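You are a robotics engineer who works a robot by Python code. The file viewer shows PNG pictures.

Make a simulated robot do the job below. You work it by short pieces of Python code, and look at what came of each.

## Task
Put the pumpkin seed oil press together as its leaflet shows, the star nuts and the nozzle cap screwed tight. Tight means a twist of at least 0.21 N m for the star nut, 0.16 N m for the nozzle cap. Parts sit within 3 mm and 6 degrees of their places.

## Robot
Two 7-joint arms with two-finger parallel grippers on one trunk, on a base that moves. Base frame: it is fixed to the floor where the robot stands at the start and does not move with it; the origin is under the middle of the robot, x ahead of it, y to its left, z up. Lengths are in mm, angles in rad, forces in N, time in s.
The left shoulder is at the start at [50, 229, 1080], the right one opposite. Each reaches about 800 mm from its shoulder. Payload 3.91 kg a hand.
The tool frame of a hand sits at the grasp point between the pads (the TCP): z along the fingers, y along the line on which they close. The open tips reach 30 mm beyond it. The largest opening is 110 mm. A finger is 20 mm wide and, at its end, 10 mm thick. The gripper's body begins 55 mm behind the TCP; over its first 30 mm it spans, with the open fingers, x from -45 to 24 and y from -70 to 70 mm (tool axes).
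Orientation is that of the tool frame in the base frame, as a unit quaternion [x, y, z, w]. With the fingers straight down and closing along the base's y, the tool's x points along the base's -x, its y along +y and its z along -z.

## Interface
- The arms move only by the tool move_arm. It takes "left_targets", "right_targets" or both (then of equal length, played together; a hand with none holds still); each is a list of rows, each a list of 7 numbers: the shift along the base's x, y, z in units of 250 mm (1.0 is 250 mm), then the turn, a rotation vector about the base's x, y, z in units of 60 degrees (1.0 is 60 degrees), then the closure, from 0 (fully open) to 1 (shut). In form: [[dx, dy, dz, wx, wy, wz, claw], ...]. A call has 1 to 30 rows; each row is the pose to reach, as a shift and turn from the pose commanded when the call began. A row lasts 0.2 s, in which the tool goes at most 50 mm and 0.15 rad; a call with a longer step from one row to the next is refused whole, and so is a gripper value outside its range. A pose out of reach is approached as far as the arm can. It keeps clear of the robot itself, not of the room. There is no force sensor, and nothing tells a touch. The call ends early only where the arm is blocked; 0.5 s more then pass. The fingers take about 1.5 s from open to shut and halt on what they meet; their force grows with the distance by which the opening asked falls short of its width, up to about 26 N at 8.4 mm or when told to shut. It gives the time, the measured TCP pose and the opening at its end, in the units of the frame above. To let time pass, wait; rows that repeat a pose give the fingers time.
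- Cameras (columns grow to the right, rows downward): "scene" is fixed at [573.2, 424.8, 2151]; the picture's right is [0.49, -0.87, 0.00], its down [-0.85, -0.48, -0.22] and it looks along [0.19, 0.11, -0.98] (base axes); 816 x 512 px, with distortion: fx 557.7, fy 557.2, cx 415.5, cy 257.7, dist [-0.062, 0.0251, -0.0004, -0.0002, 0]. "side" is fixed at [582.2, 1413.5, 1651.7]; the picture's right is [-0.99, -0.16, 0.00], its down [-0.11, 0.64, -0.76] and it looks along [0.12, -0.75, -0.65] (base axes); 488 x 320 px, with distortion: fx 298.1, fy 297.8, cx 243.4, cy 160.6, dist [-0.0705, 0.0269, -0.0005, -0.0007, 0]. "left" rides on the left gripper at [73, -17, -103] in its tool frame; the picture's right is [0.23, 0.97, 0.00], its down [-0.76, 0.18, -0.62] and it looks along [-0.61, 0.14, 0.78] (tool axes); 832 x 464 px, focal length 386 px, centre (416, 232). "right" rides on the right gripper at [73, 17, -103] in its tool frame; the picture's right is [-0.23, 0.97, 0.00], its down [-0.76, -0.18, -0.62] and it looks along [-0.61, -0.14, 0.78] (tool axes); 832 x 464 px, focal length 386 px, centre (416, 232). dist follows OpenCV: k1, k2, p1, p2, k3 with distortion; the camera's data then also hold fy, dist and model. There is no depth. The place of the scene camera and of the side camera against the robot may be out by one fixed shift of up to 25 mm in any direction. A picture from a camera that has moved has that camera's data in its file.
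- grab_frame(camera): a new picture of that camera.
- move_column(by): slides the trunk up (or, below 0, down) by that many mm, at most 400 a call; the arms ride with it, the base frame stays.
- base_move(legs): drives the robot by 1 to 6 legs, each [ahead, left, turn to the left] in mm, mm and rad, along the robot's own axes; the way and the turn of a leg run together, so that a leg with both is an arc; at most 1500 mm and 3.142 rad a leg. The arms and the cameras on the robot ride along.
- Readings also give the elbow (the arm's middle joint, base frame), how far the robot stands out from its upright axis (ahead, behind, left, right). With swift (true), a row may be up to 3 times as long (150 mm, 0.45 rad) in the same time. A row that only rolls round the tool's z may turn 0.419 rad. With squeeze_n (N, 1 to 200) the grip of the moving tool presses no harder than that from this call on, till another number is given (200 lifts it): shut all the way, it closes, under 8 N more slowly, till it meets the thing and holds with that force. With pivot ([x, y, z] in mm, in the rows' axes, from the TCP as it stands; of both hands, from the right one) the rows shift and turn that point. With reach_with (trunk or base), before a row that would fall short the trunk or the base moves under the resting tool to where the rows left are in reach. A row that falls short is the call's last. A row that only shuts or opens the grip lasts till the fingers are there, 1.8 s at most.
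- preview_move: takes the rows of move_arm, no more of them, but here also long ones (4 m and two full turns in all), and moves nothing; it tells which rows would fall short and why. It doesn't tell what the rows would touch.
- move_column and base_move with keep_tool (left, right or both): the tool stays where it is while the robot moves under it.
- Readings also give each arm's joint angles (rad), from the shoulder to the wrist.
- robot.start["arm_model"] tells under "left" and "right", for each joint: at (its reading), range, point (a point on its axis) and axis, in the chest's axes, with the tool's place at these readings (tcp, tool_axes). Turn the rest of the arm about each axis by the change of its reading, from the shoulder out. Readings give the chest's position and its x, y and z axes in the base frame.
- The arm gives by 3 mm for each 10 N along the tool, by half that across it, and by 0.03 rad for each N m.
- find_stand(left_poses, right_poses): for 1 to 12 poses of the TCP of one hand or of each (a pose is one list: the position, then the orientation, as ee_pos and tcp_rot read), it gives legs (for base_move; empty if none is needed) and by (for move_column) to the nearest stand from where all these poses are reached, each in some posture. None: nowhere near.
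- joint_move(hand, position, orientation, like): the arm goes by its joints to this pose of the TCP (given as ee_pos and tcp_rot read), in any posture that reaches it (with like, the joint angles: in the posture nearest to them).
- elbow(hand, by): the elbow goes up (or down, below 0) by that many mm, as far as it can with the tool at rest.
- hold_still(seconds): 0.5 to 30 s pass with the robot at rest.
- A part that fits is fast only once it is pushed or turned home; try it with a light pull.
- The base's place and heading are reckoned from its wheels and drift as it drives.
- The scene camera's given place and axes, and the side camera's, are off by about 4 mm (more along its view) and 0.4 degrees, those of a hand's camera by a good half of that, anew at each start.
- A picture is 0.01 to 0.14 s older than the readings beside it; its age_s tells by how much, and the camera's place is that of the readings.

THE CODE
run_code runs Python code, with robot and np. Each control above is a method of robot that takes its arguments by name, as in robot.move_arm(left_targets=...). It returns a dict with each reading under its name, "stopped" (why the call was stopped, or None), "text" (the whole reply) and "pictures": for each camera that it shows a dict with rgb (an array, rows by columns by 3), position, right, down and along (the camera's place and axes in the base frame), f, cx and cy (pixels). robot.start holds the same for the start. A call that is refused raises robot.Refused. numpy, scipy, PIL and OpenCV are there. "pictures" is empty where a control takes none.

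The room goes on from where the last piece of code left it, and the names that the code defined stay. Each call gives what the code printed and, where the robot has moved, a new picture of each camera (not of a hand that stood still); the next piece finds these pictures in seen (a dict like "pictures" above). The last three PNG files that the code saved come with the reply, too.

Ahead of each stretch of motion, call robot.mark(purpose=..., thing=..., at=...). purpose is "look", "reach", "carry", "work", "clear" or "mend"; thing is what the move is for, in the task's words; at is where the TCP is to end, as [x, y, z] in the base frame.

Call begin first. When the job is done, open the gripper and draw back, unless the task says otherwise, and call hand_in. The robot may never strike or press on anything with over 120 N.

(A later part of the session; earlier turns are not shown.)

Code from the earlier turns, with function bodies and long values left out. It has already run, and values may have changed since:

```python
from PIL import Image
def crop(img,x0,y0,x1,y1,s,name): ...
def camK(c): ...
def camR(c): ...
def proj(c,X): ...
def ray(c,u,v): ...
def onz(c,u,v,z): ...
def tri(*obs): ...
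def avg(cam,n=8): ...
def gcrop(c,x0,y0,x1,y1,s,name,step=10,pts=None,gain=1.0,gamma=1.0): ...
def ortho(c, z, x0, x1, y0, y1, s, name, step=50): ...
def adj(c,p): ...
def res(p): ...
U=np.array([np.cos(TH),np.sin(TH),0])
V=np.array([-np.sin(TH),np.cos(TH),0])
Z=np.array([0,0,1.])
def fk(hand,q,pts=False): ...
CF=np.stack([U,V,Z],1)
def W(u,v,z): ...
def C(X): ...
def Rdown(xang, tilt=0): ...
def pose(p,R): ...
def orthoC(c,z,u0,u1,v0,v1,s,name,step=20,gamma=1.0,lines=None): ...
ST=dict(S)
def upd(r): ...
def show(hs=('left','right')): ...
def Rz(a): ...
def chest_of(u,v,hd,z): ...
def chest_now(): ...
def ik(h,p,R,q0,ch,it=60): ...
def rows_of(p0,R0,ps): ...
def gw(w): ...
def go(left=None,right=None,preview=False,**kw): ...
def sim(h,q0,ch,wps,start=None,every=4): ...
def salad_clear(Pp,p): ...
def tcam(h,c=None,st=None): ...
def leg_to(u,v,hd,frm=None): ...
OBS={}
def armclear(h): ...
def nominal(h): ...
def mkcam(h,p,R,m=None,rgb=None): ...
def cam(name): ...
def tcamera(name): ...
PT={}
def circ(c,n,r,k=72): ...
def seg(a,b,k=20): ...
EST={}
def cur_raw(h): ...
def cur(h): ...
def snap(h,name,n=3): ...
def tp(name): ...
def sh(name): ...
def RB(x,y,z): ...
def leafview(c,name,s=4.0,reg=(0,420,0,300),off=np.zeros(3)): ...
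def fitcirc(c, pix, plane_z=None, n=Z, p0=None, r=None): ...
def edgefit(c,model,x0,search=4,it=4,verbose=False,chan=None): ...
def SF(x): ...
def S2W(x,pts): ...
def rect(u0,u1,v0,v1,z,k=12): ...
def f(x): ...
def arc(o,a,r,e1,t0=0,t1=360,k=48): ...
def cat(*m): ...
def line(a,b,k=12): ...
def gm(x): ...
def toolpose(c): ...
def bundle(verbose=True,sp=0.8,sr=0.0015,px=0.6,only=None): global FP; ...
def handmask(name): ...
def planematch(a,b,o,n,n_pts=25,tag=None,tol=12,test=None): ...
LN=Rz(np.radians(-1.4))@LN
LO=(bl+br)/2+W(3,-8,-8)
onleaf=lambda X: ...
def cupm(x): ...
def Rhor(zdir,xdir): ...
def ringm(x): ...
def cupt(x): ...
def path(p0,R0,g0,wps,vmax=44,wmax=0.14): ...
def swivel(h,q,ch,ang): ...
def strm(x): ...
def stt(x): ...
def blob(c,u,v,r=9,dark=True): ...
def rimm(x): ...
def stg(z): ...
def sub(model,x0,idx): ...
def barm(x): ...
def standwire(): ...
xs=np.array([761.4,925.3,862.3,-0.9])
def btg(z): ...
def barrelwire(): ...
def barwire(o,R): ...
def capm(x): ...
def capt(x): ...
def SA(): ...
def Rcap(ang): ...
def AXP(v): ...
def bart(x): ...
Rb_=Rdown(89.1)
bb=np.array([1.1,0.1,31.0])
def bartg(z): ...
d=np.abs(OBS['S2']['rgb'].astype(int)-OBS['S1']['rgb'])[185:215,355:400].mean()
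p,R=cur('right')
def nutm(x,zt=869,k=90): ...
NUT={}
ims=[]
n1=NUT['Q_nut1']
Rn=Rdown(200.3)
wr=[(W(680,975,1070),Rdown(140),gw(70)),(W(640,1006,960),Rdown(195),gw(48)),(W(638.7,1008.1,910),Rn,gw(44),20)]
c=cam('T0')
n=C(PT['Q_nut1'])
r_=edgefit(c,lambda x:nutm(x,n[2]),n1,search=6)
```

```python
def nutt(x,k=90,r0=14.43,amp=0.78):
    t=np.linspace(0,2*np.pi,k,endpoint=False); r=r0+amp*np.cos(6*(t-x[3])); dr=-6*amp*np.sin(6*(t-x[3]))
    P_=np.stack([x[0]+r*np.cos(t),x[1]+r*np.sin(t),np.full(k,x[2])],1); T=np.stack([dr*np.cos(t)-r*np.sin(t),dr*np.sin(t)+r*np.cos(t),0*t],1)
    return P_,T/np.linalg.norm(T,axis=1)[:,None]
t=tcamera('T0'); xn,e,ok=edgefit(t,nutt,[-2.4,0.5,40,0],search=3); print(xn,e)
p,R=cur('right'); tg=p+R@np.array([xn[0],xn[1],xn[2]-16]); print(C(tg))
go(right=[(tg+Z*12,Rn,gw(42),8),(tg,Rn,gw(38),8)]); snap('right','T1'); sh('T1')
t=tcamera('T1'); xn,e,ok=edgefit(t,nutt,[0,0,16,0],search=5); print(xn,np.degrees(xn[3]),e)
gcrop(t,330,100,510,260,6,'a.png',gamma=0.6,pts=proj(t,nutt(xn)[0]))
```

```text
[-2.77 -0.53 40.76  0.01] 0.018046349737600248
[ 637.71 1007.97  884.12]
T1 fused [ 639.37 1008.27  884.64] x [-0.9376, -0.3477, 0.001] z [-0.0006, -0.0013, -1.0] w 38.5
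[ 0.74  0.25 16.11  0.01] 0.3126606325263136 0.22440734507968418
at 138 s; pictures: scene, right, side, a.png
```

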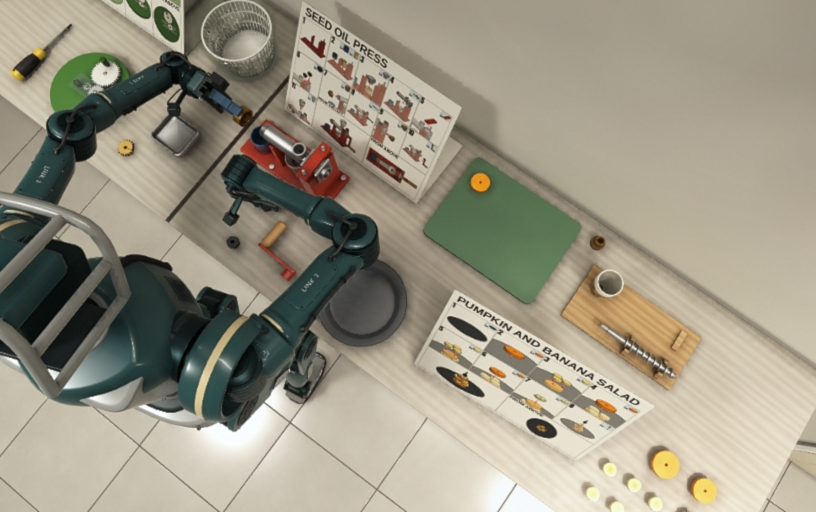

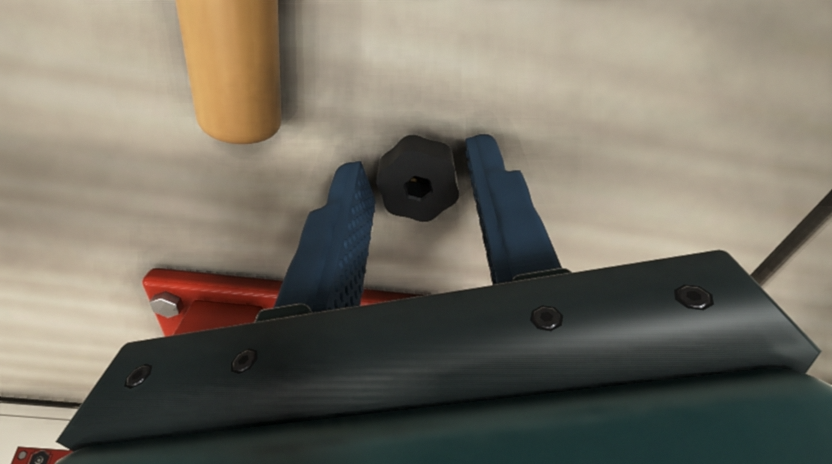

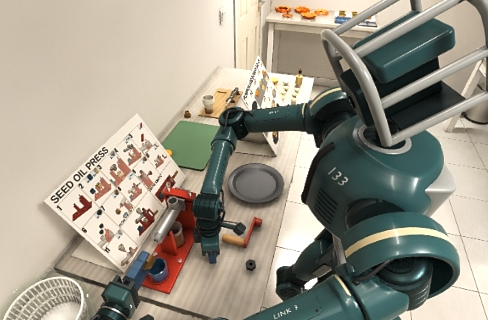

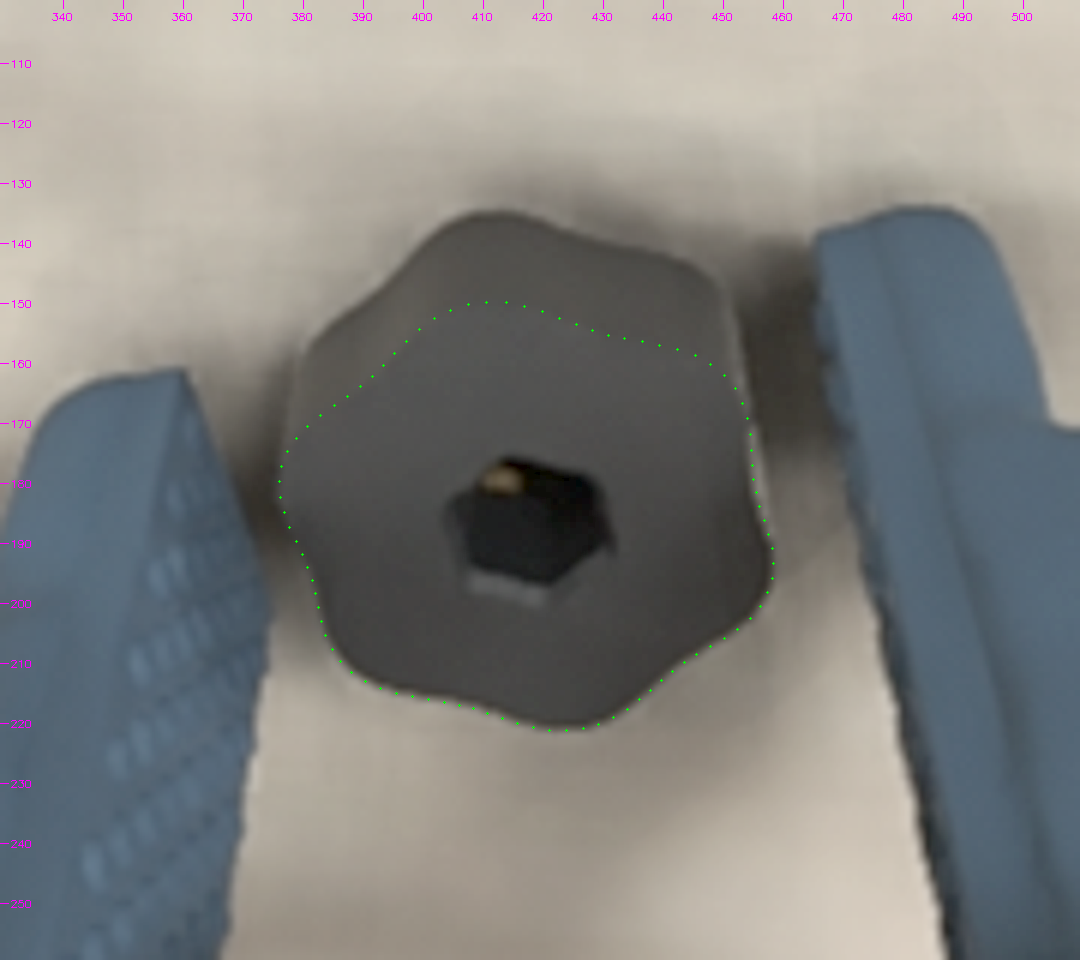

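```python
go(right=[(None,None,1)]); snap('right','T2'); sh('T2')
t=tcamera('T2'); xn,e,ok=edgefit(t,nutt,xn,search=3); print(xn,np.degrees(xn[3]),e)
SB=S2W(xs,(34,0,160))[0]; SFr=S2W(xs,(-34,0,160))[0]; print(C(SB),C(SFr))
p,R=cur('right'); nb=np.array([xn[0],xn[1],p[2]-851]); Rn=Rdown(220)
robot.mark(purpose='carry',thing='star nut',at=[float(x) for x in SB+Z*33])
wr=[(p+Z*20,None,1,20),(W(650,995,1040),Rdown(208),1),(W(720,955,1095),Rdown(215),1),(SB+Z*35-Rn@nb,Rn,1),(SB+Z*14-Rn@nb,Rn,1,12)]
go(right=wr); snap('right','T3'); snap('left','T3l'); sh('T3'); show(['right'])
c=cam('T3'); gcrop(c,300,40,560,260,5,'a.png',gamma=0.7,pts=proj(c,S2W(xs,standwire()[200:])))
gcrop(OBS['T3l'],300,30,410,120,10,'b.png',gamma=0.8)
```

```text
T2 fused [ 639.43 1008.28  884.77] x [-0.9377, -0.3474, -0.0037] z [0.0034, 0.0013, -1.0] w 28.1
[ 0.6  -0.17 16.29  0.01] 0.316932591385926 0.20155491173836768
[ 795.4   924.77 1022.3 ] [ 727.4   925.83 1022.3 ]
T3 fused [ 798.67  924.67 1070.82] x [-0.7659, -0.643, 0.0017] z [-0.0001, -0.0026, -1.0] w 27.8
right uvz [ 798.67  924.67 1070.82] x [-0.766, -0.643, 0.002] z [-0.0, -0.003, -1.0] w 27.8 q [1.597, 0.492, -1.475, 1.407, -1.566, 1.684, -2.702] elb [ 652.27  660.85 1228.9 ]
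base [250.5 936.7] 12.67 chest z 1218.0 out [648.0, 295.0, 381.0, 423.0] t 140.9
at 141 s; pictures: scene, right, side, a.png, b.png
```

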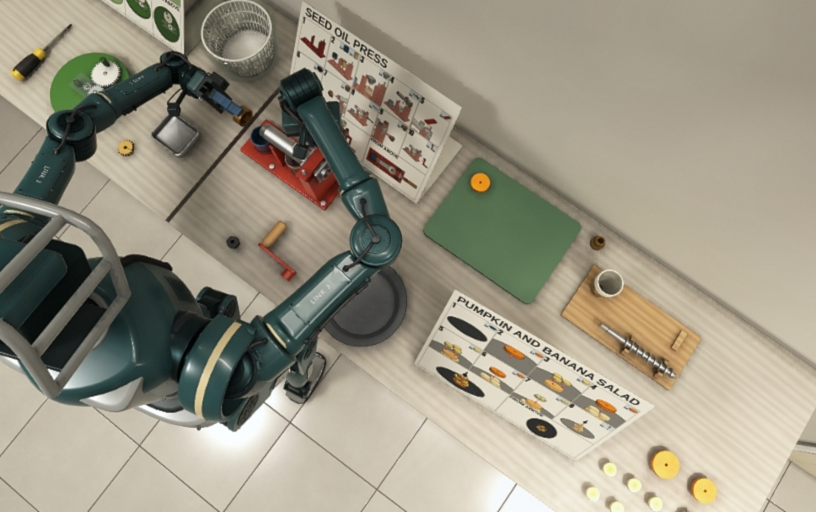

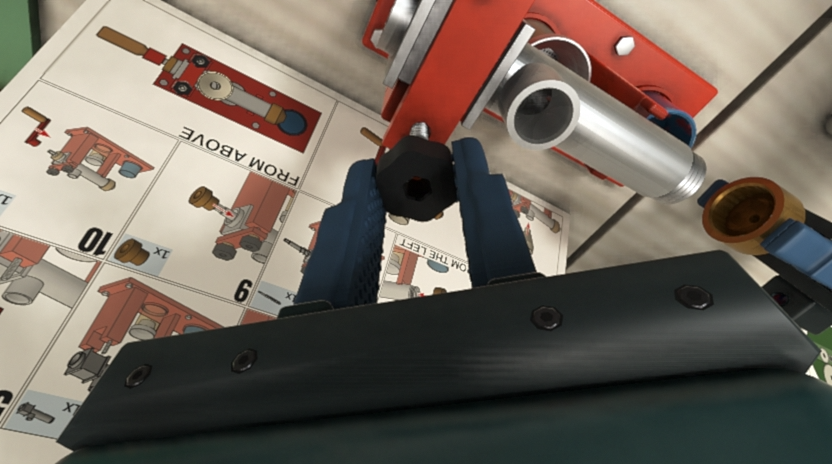

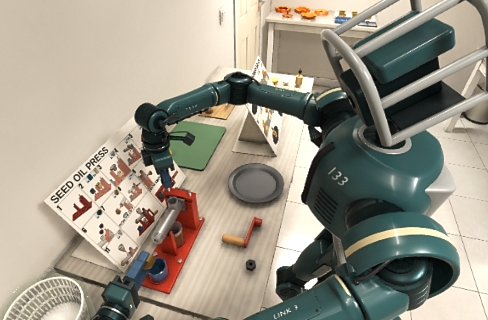

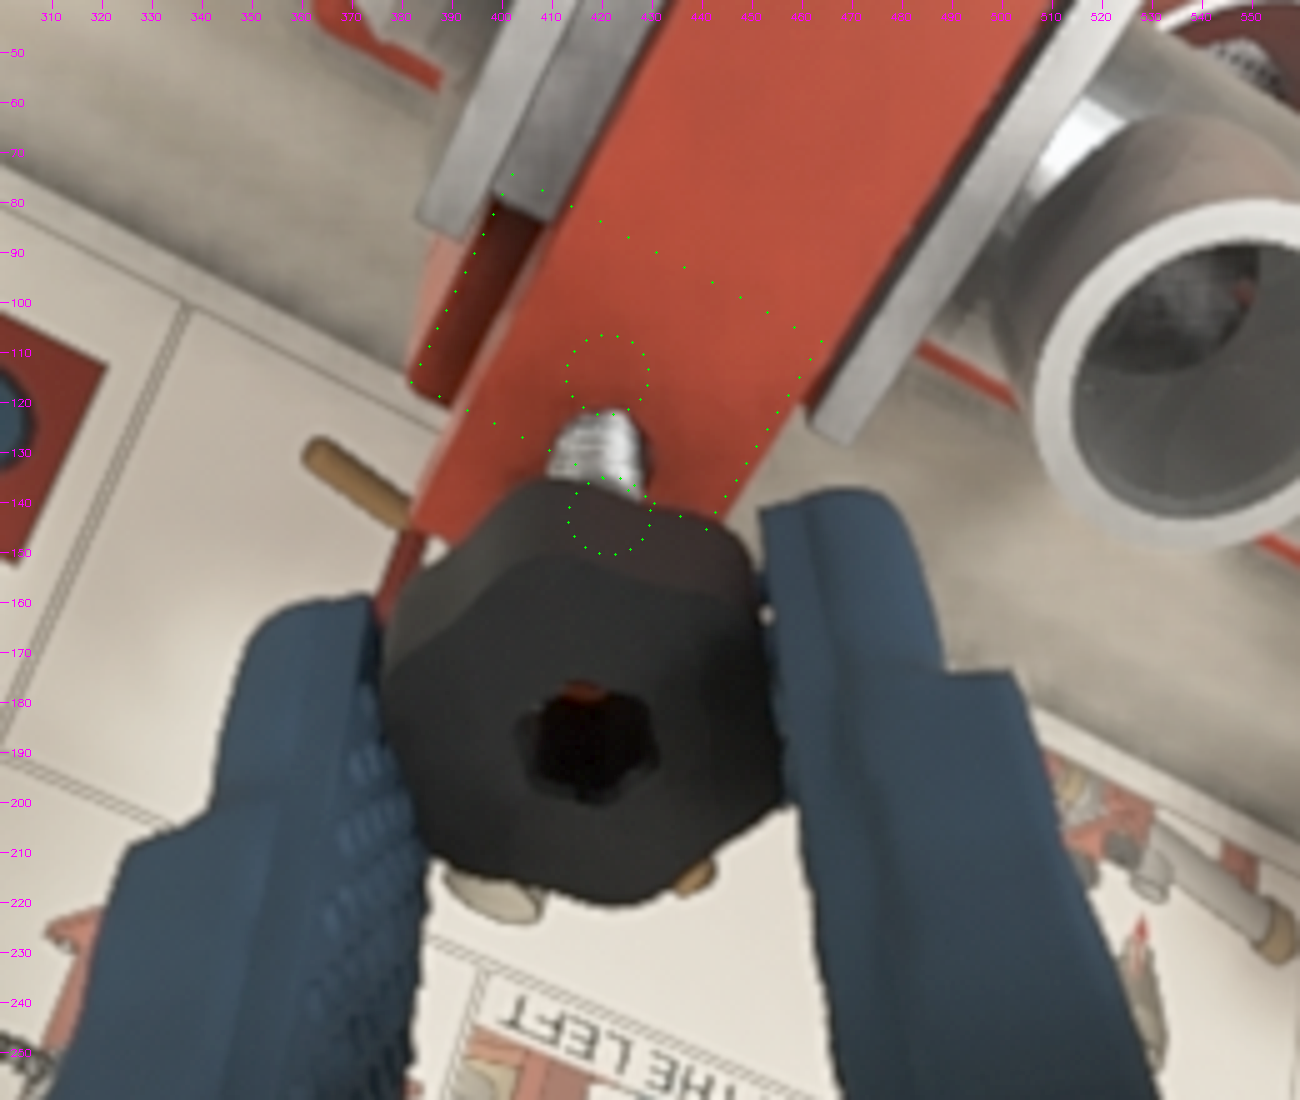

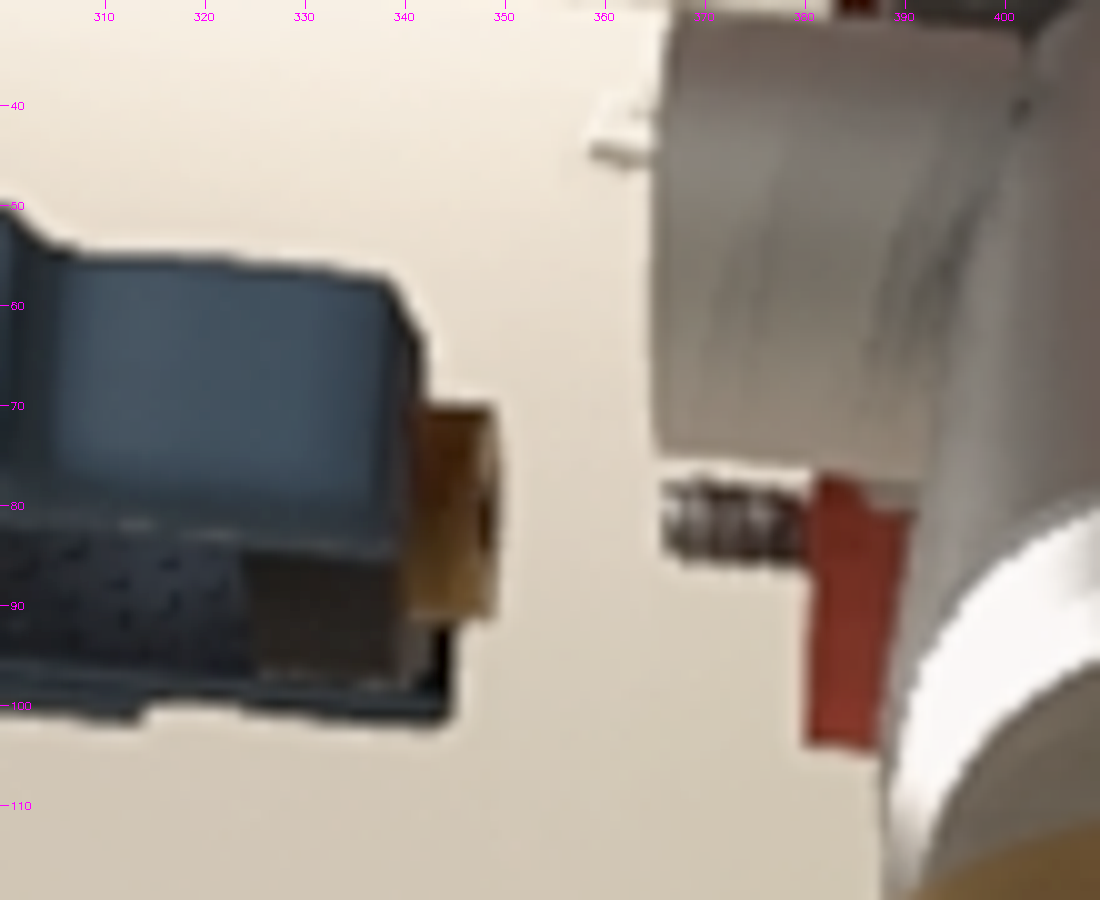

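```python
print(planematch('T3','S0',LO,LN,test=onleaf,tol=16),planematch('T3','Q8',LO,LN,test=onleaf,tol=16),planematch('T3','R0',LO,LN,test=onleaf,tol=16))
bundle('T'); sh('T3'); p,R=tp('T3')
t=tcamera('T3'); xn,e,ok=edgefit(t,nutt,xn,search=2); print(xn,e); nb[:2]=xn[:2]; print('nut bottom',C(p+R@nb),'stud',C(SB))
c=cam('T3'); gcrop(c,350,0,810,260,3.3,'a.png',gamma=0.7,pts=proj(c,S2W(xs,np.vstack([standwire()[200:],barrelwire(),circ((34,0,146),Z,3.5,16)]))),step=20)
```

```text
34 36 7
left [-0.54 -1.48  1.05] [ 0.13 -0.31  0.03] +- [0.44 0.28 0.88] [0.08 0.11 0.09]
right [ 0.05 -0.37  0.74] [0.07 0.04 0.01] +- [0.4  0.31 0.88] [0.08 0.09 0.09]
finger [-0.45  0.92 -0.61] rms 0.15
T3 [-0.53  0.71  0.45] [ 0.49  0.22 -0.35]
T3 fused [ 798.07  925.31 1071.27] x [-0.7661, -0.6427, 0.0017] z [-0.0004, -0.0021, -1.0] w 27.8
[ 0.62 -0.14 16.35  0.  ] 0.23189492088655073
nut bottom [ 797.67  924.73 1037.5 ] stud [ 795.4   924.77 1022.3 ]
at 141 s; pictures: a.png
```

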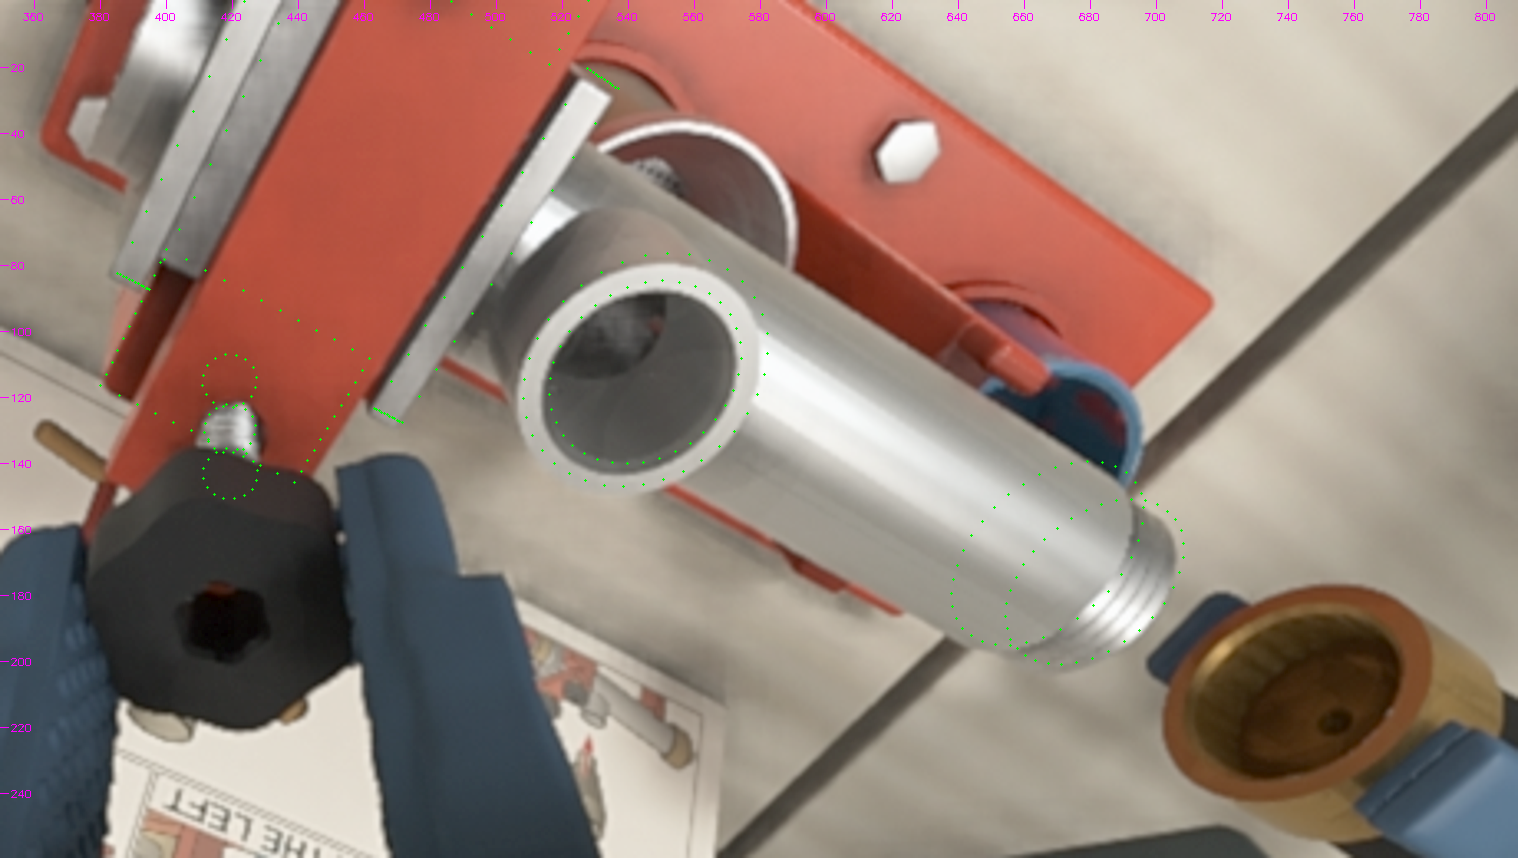

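```python
cL=cam('T3l'); print(proj(cL,[SB,SB+Z*15.2,SB+Z*15.2+U,SB+Z*15.2+V,SB-Z*13]))
EST['right']=(ST['time_s'],tp('T3'))
go(right=[(SB+U*0.4+Z*3-Rn@nb,Rn,1,5)]); snap('right','T4'); snap('left','T4l',6)
print(planematch('T4','T3',LO,LN,test=onleaf)); bundle(False); sh('T4'); p,R=tp('T4'); print('nut bottom',C(p+R@nb),'stud',C(SB))
gcrop(OBS['T4l'],330,55,400,110,16,'b.png',gamma=0.8,step=5)
```

```text
[[366.53  81.25]
 [348.67  79.54]
 [348.69  80.74]
 [348.5   79.89]
 [381.74  82.71]]
91
T4 fused [ 795.89  924.84 1057.69] x [-0.7662, -0.6426, 0.0002] z [-0.0039, 0.0044, -1.0] w 27.8
nut bottom [ 795.37  924.48 1023.92] stud [ 795.4   924.77 1022.3 ]
at 142 s; pictures: scene, right, side, b.png
```

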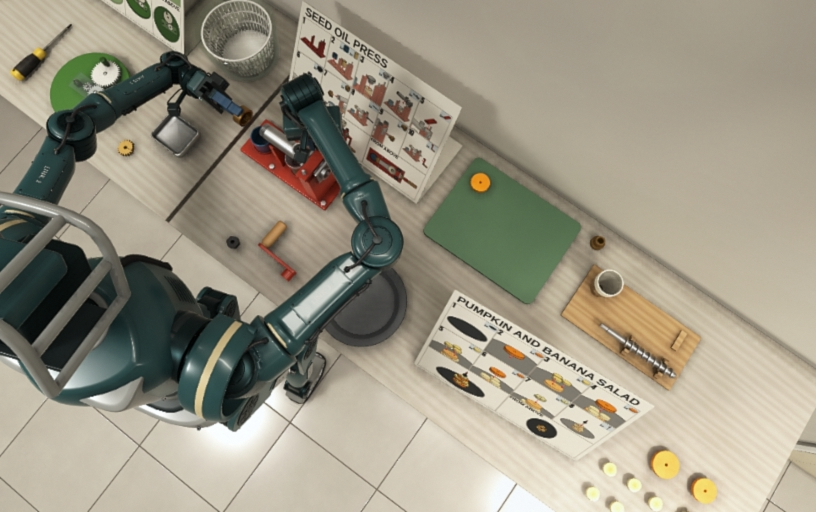

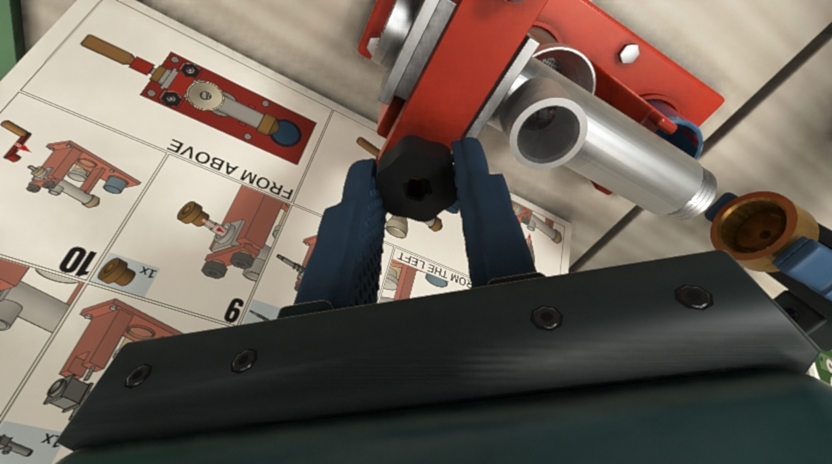

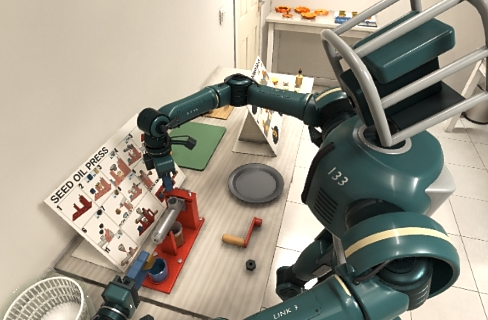

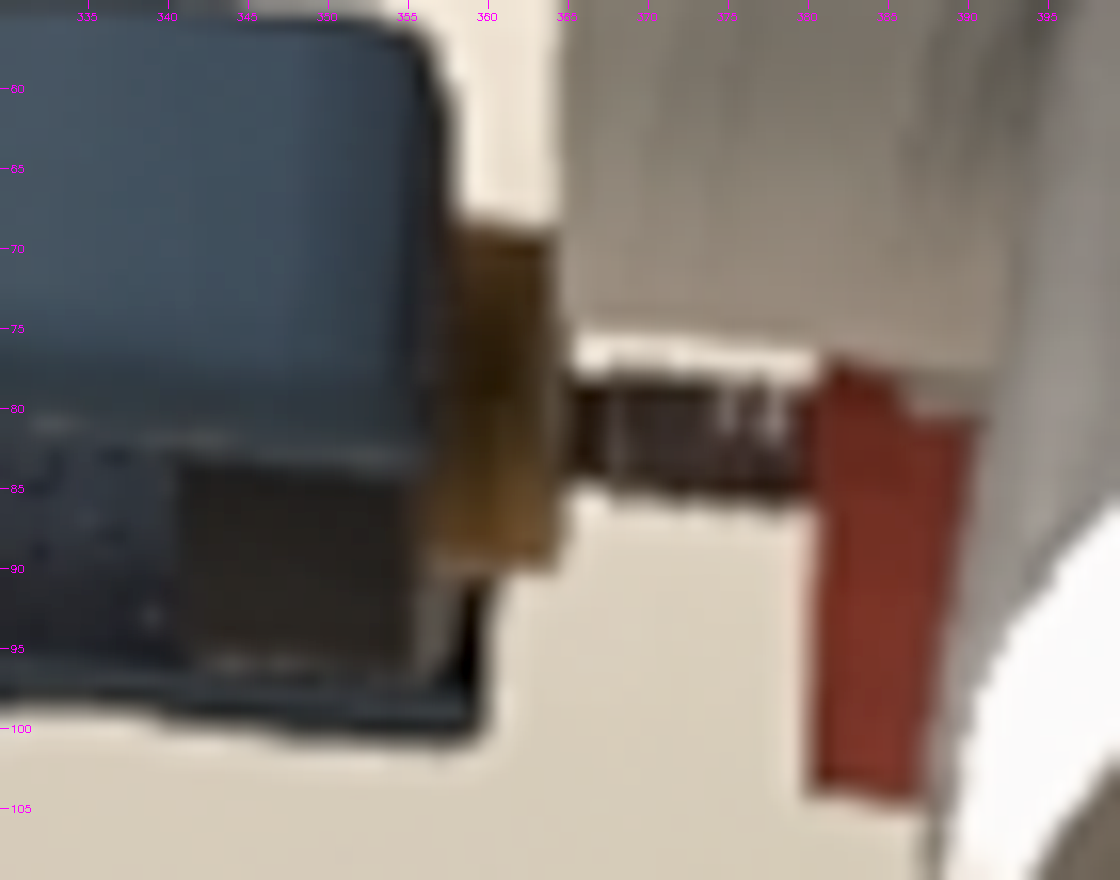

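```python
p,R=cur('right'); p4=p.copy()
d=U*1.0+V*0.4
go(right=[(p+d-Z*0.5,R,1,2),(p+d-Z*6,R,1,2)]); snap('right','T5'); snap('left','T5l',6)
print(planematch('T5','T4',LO,LN,test=onleaf)); bundle(False); sh('T5'); p,R=tp('T5'); print('nut bottom',C(p+R@nb),'stud',C(SB))
t=tcamera('T5'); print(edgefit(t,nutt,xn,search=3))
gcrop(OBS['T5l'],330,55,400,110,16,'b.png',gamma=0.8,step=5)
```

```text
92
T5 fused [ 796.32  925.01 1051.85] x [-0.7665, -0.6423, 0.0005] z [-0.0048, 0.005, -1.0] w 27.8
nut bottom [ 795.78  924.67 1018.08] stud [ 795.4   924.77 1022.3 ]
(array([ 0.71, -0.11, 16.21,  0.02]), np.float64(0.24692811525031028), np.float64(0.8333333333333334))
at 143 s; pictures: scene, right, side, b.png
```

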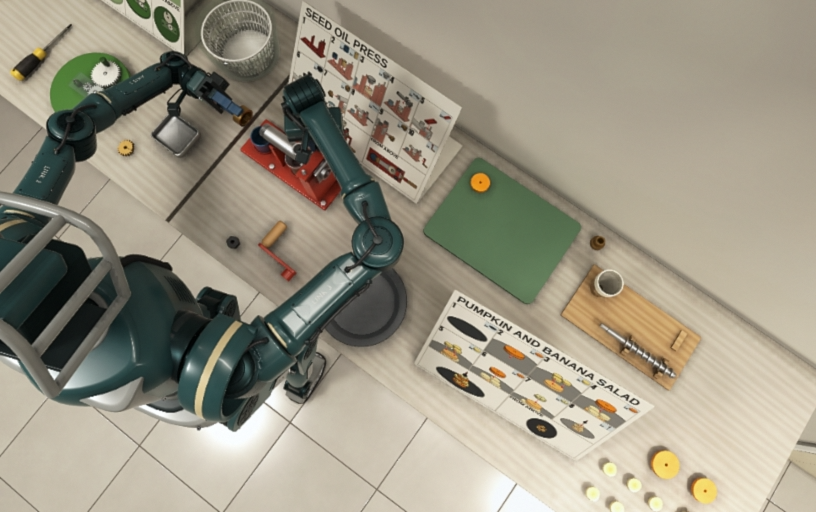

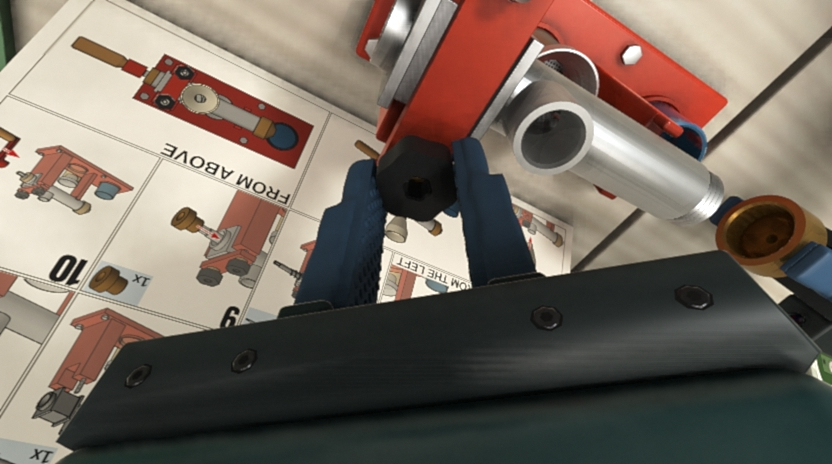

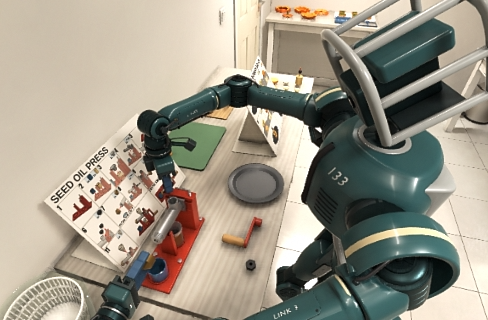

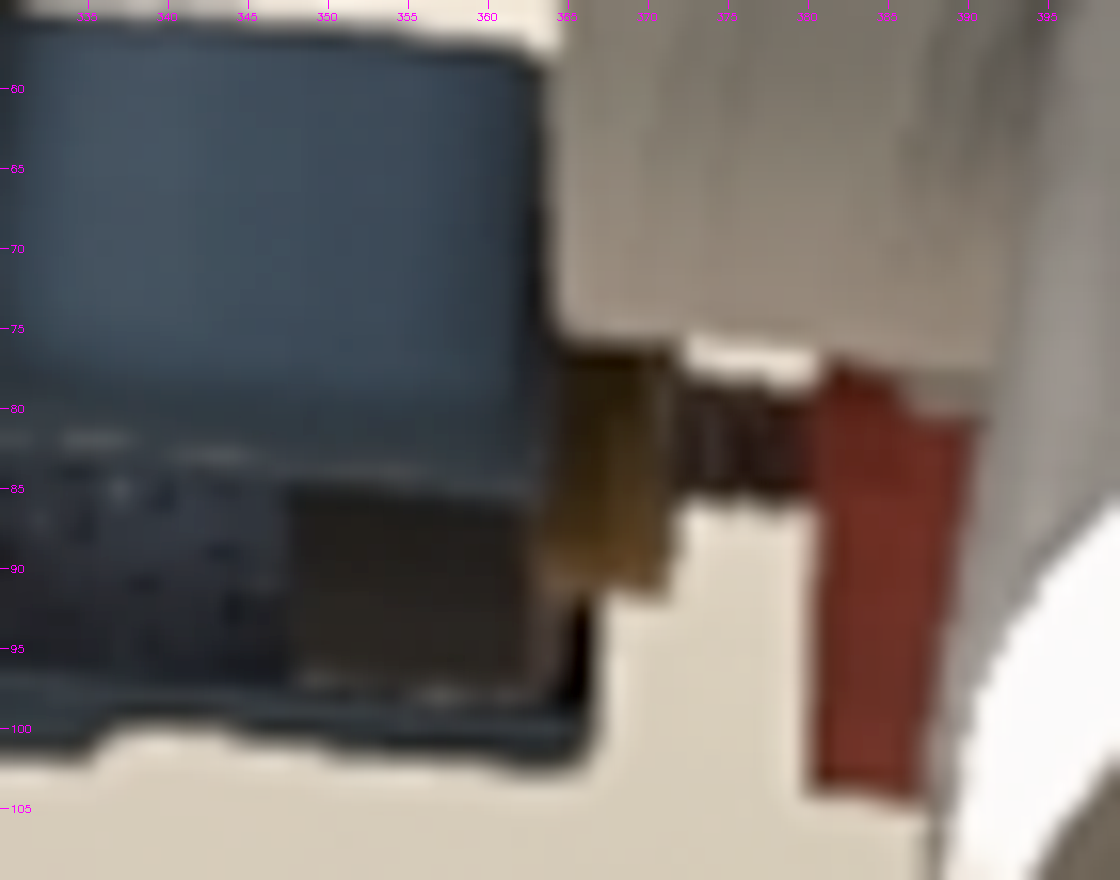

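```python
import inspect
show()
print(list(OBS.keys())[-30:])
```

```text
left uvz [ 764.52 1161.15  979.9 ] x [-0.991, 0.021, -0.136] z [-0.021, -1.0, 0.002] w 43.7 q [1.236, 0.361, -1.859, 0.555, 0.162, 1.613, 2.524] elb [ 499.37 1325.38 1115.1 ]
right uvz [ 796.42  924.59 1051.84] x [-0.766, -0.642, 0.001] z [-0.005, 0.005, -1.0] w 27.8 q [1.564, 0.503, -1.485, 1.422, -1.583, 1.649, -2.698] elb [ 654.25  661.98 1215.6 ]
base [250.5 936.7] 12.67 chest z 1218.0 out [648.0, 295.0, 381.0, 426.0] t 143.0
['R0', 'R0r', 'R1', 'R2', 'R3', 'R4', 'R5', 'R6', 'R6r', 'R7', 'R7r', 'R8', 'R8r', 'S0l', 'S0', 'S1', 'S1l', 'S2', 'S3', 'S3l', 'S4', 'T0', 'T1', 'T2', 'T3', 'T3l', 'T4', 'T4l', 'T5', 'T5l']
at 143 s; pictures: none, as the robot has not moved
```

```python
c=snap('right','U0'); cl=snap('left','U0l')
Image.fromarray(c['rgb']).save('a.png')
gcrop(cl,330,55,400,110,16,'b.png')
Image.fromarray(cl['rgb']).save('c.png')
```

```text
at 143 s; pictures: a.png, b.png, c.png
```

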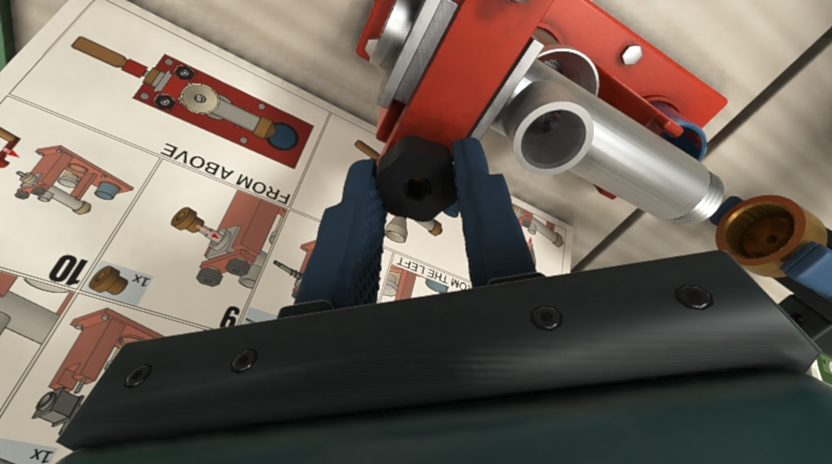

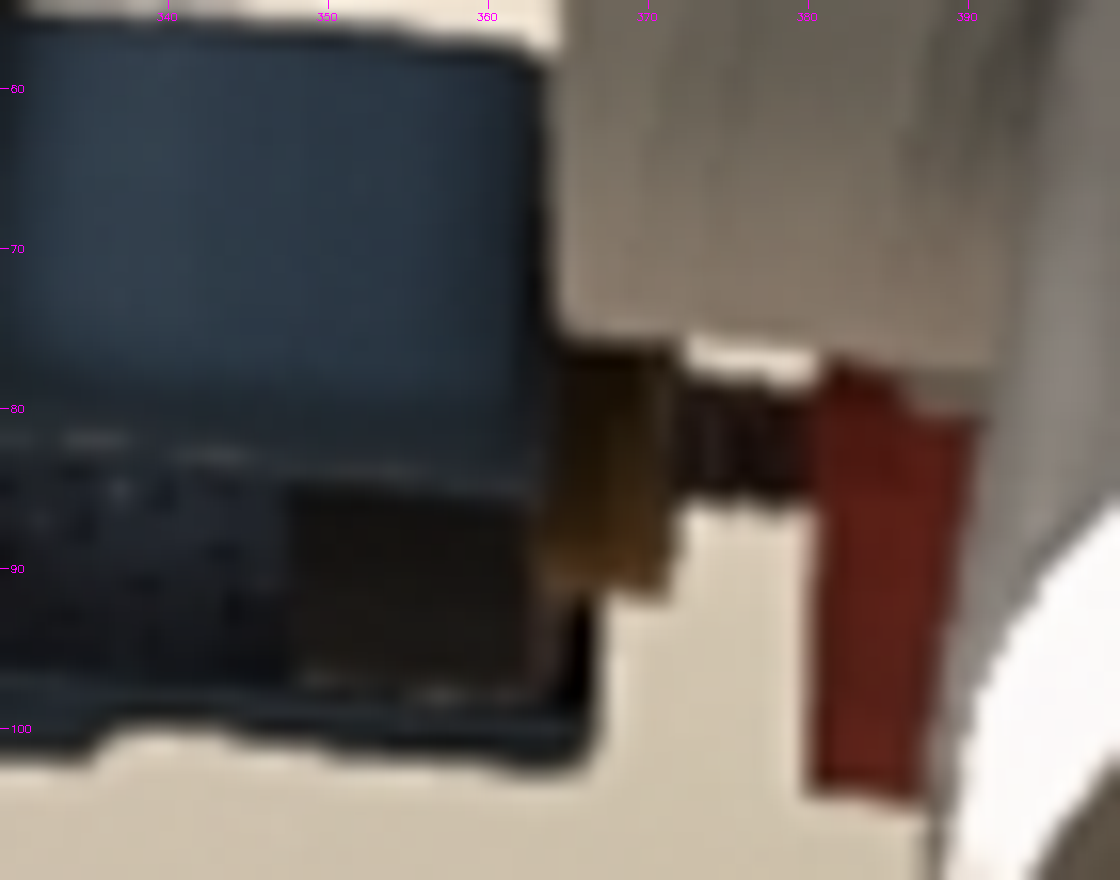

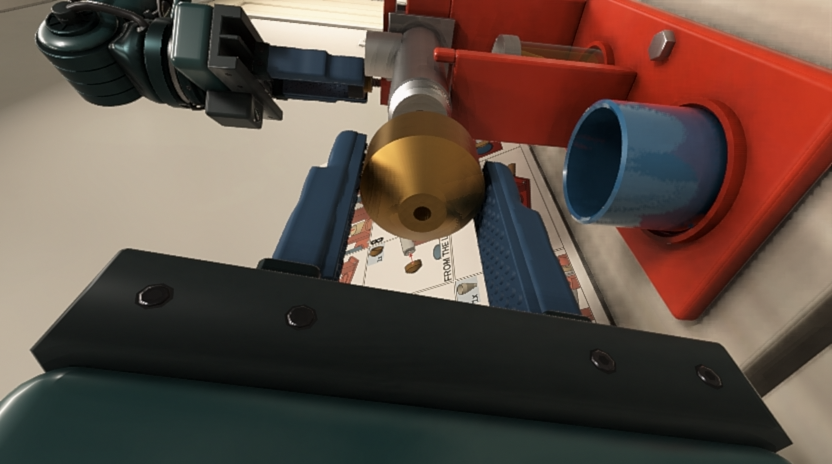

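```python
p,R=cur('right'); print(C(p))
pN=W(796.3,925.0,1047.4)
robot.mark(purpose='work',thing='star nut',at=[float(x) for x in pN])
go(right=[(pN,Rdown(220),1,2.5)])
c=snap('right','U1'); cl=snap('left','U1l'); show(['right'])
gcrop(cl,330,55,400,110,16,'b.png')
gcrop(c,340,110,500,250,6,'a.png')
gcrop(OBS['U0'],340,110,500,250,6,'c.png')
```

```text
[ 796.42  924.59 1051.84]
right uvz [ 796.72  924.5  1048.78] x [-0.767, -0.642, -0.003] z [0.006, -0.002, -1.0] w 27.8 q [1.562, 0.501, -1.491, 1.429, -1.597, 1.644, -2.69] elb [ 652.4   662.27 1213.4 ]
base [250.5 936.7] 12.67 chest z 1218.0 out [648.0, 295.0, 381.0, 425.0] t 143.8
at 144 s; pictures: scene, side, b.png, a.png, c.png
```

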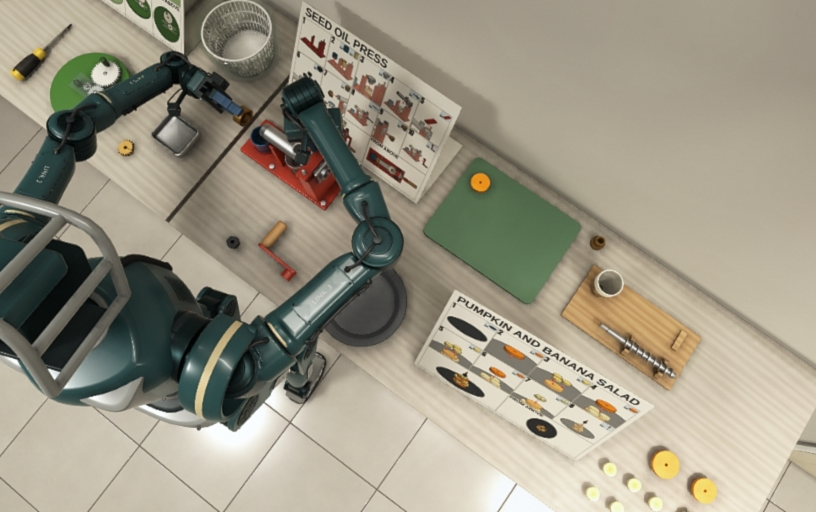

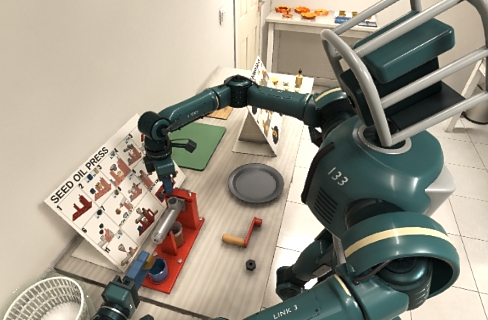

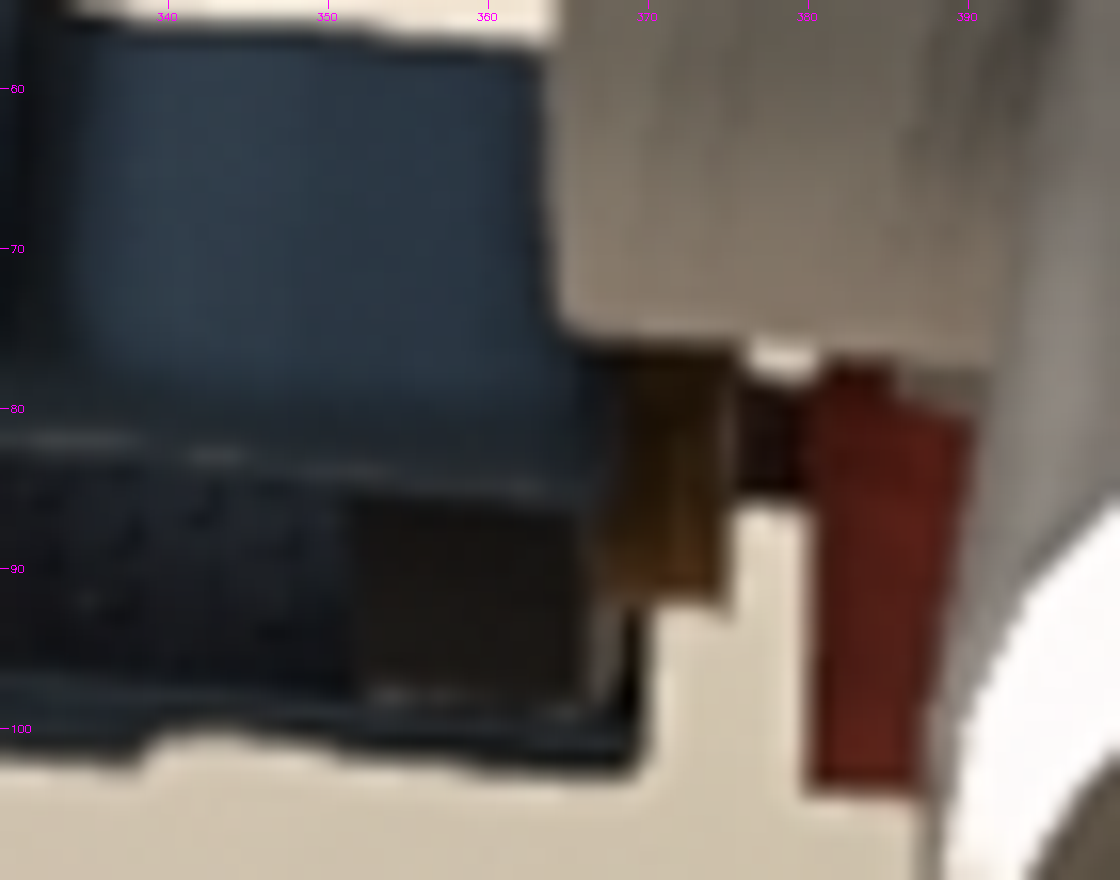

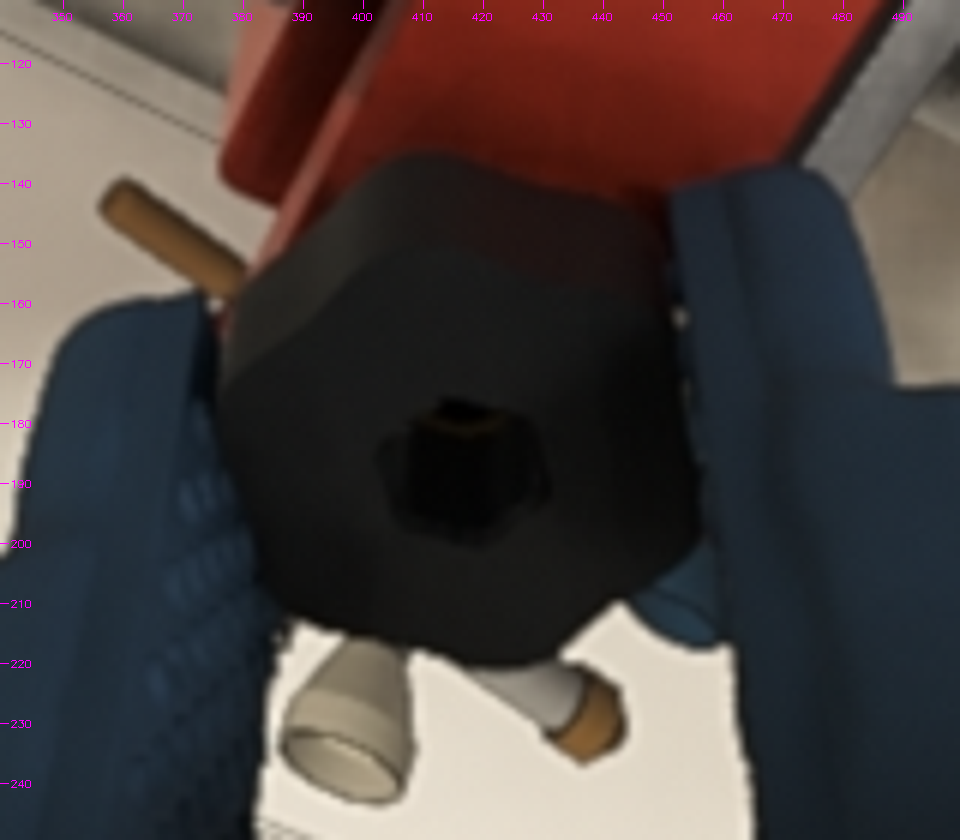

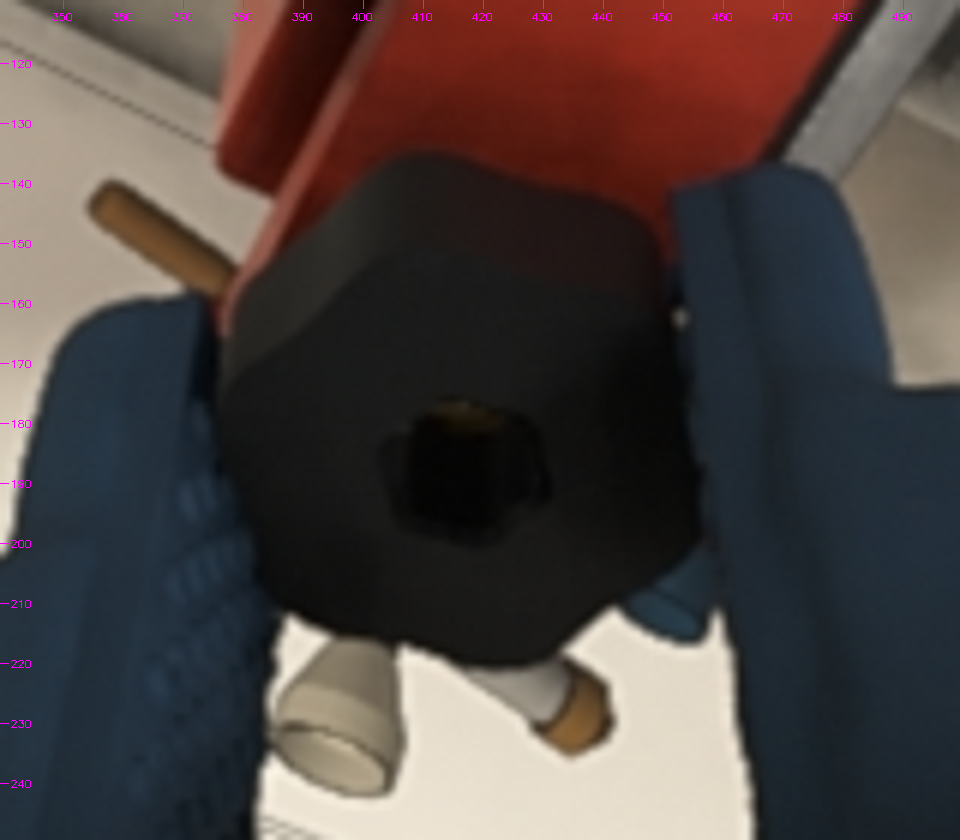

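```python
def rollrows(total_deg,adv,grip=1.0,step=0.40,axis=None,h='right',advshape=None):
    # pure roll about the tool's own z (positive = clockwise looking along the fingers), advance along tool z
    p,R=cur(h); z=R[:,2] if axis is None else axis
    T=np.radians(total_deg); n=int(np.ceil(abs(T)/step-0.9)); st=np.array([0.5]+[1.]*max(n,0)+[0.45]); t=np.cumsum(st)/st.sum()
    rows=[]
    for f in t:
        a=adv*(f if advshape is None else advshape(f))
        rows.append([float(x) for x in np.r_[z*a/250,z*T*f/(np.pi/3),grip]])
    return rows
rows=rollrows(300,3.0,axis=-Z,advshape=lambda f:0.5*min(1,f*4)+0.5*f)
print(len(rows),np.round(np.diff([0]+[r[5] for r in rows])*np.pi/3,3))
print(robot.preview_move(right_targets=rows)['text'])
```

```text
15 [-0.19 -0.38 -0.38 -0.38 -0.38 -0.38 -0.38 -0.38 -0.38 -0.38 -0.38 -0.38 -0.38 -0.38 -0.17]
every row is in reach
at 144 s; pictures: scene, side
```

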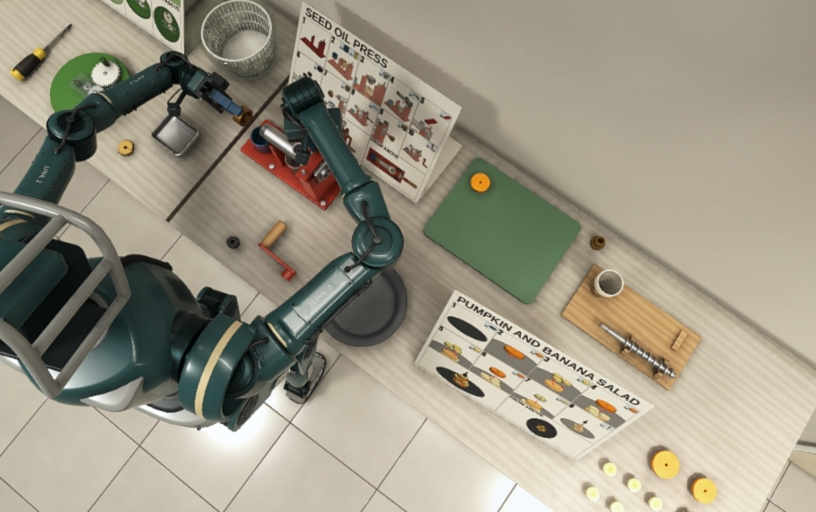

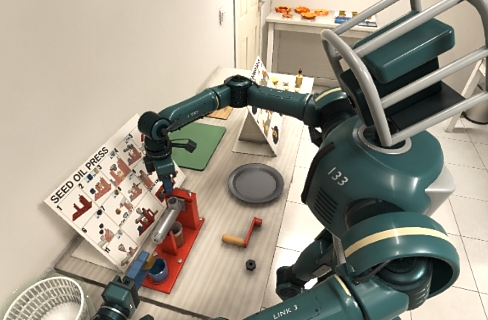

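```python
robot.mark(purpose='work',thing='star nut',at=[float(x) for x in W(796.3,925.0,1045)])
r=upd(robot.move_arm(right_targets=rows)); print(r['text'][:600])
c=snap('right','U2'); cl=snap('left','U2l'); show(['right'])
gcrop(cl,330,55,400,110,16,'b.png')
gcrop(c,340,110,500,250,6,'a.png')
```

```text
time_s: 147.2
left_ee_pos: [892.5, 1064.5, 979.4]
left_tcp_rot: [-0.096, -0.7, 0.708, 0.001]
left_width: 43.7
left_joint angles: [1.227, 0.351, -1.859, 0.534, 0.162, 1.623, 2.52]
left_elbow: [648.4, 1256.4, 1116.6]
right_ee_pos: [895.9, 827.2, 1048.0]
right_tcp_rot: [0.729, -0.684, 0.002, 0.0]
right_width: 27.8
right_joint angles: [1.543, 0.499, -1.477, 1.428, -1.609, 1.648, 2.539]
right_elbow: [724.8, 581.7, 1213.8]
right joints allow a turn about the tool's z of: [0.349, -5.411]
trunk travel left (down, up): [-438.0, 65.0]
robot x, y, heading: [356.5, 901.7, 0.106]
stands out: [647.0, 295.0,
right uvz [ 795.54  925.08 1047.68] x [0.178, -0.984, 0.002] z [0.002, -0.002, -1.0] w 27.8 q [1.543, 0.499, -1.477, 1.428, -1.609, 1.648, 2.539] elb [ 653.14  661.15 1213.8 ]
base [250.5 936.7] 12.67 chest z 1221.1 out [647.0, 295.0, 378.0, 425.0] t 147.2
at 147 s; pictures: scene, right, side, b.png, a.png
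```

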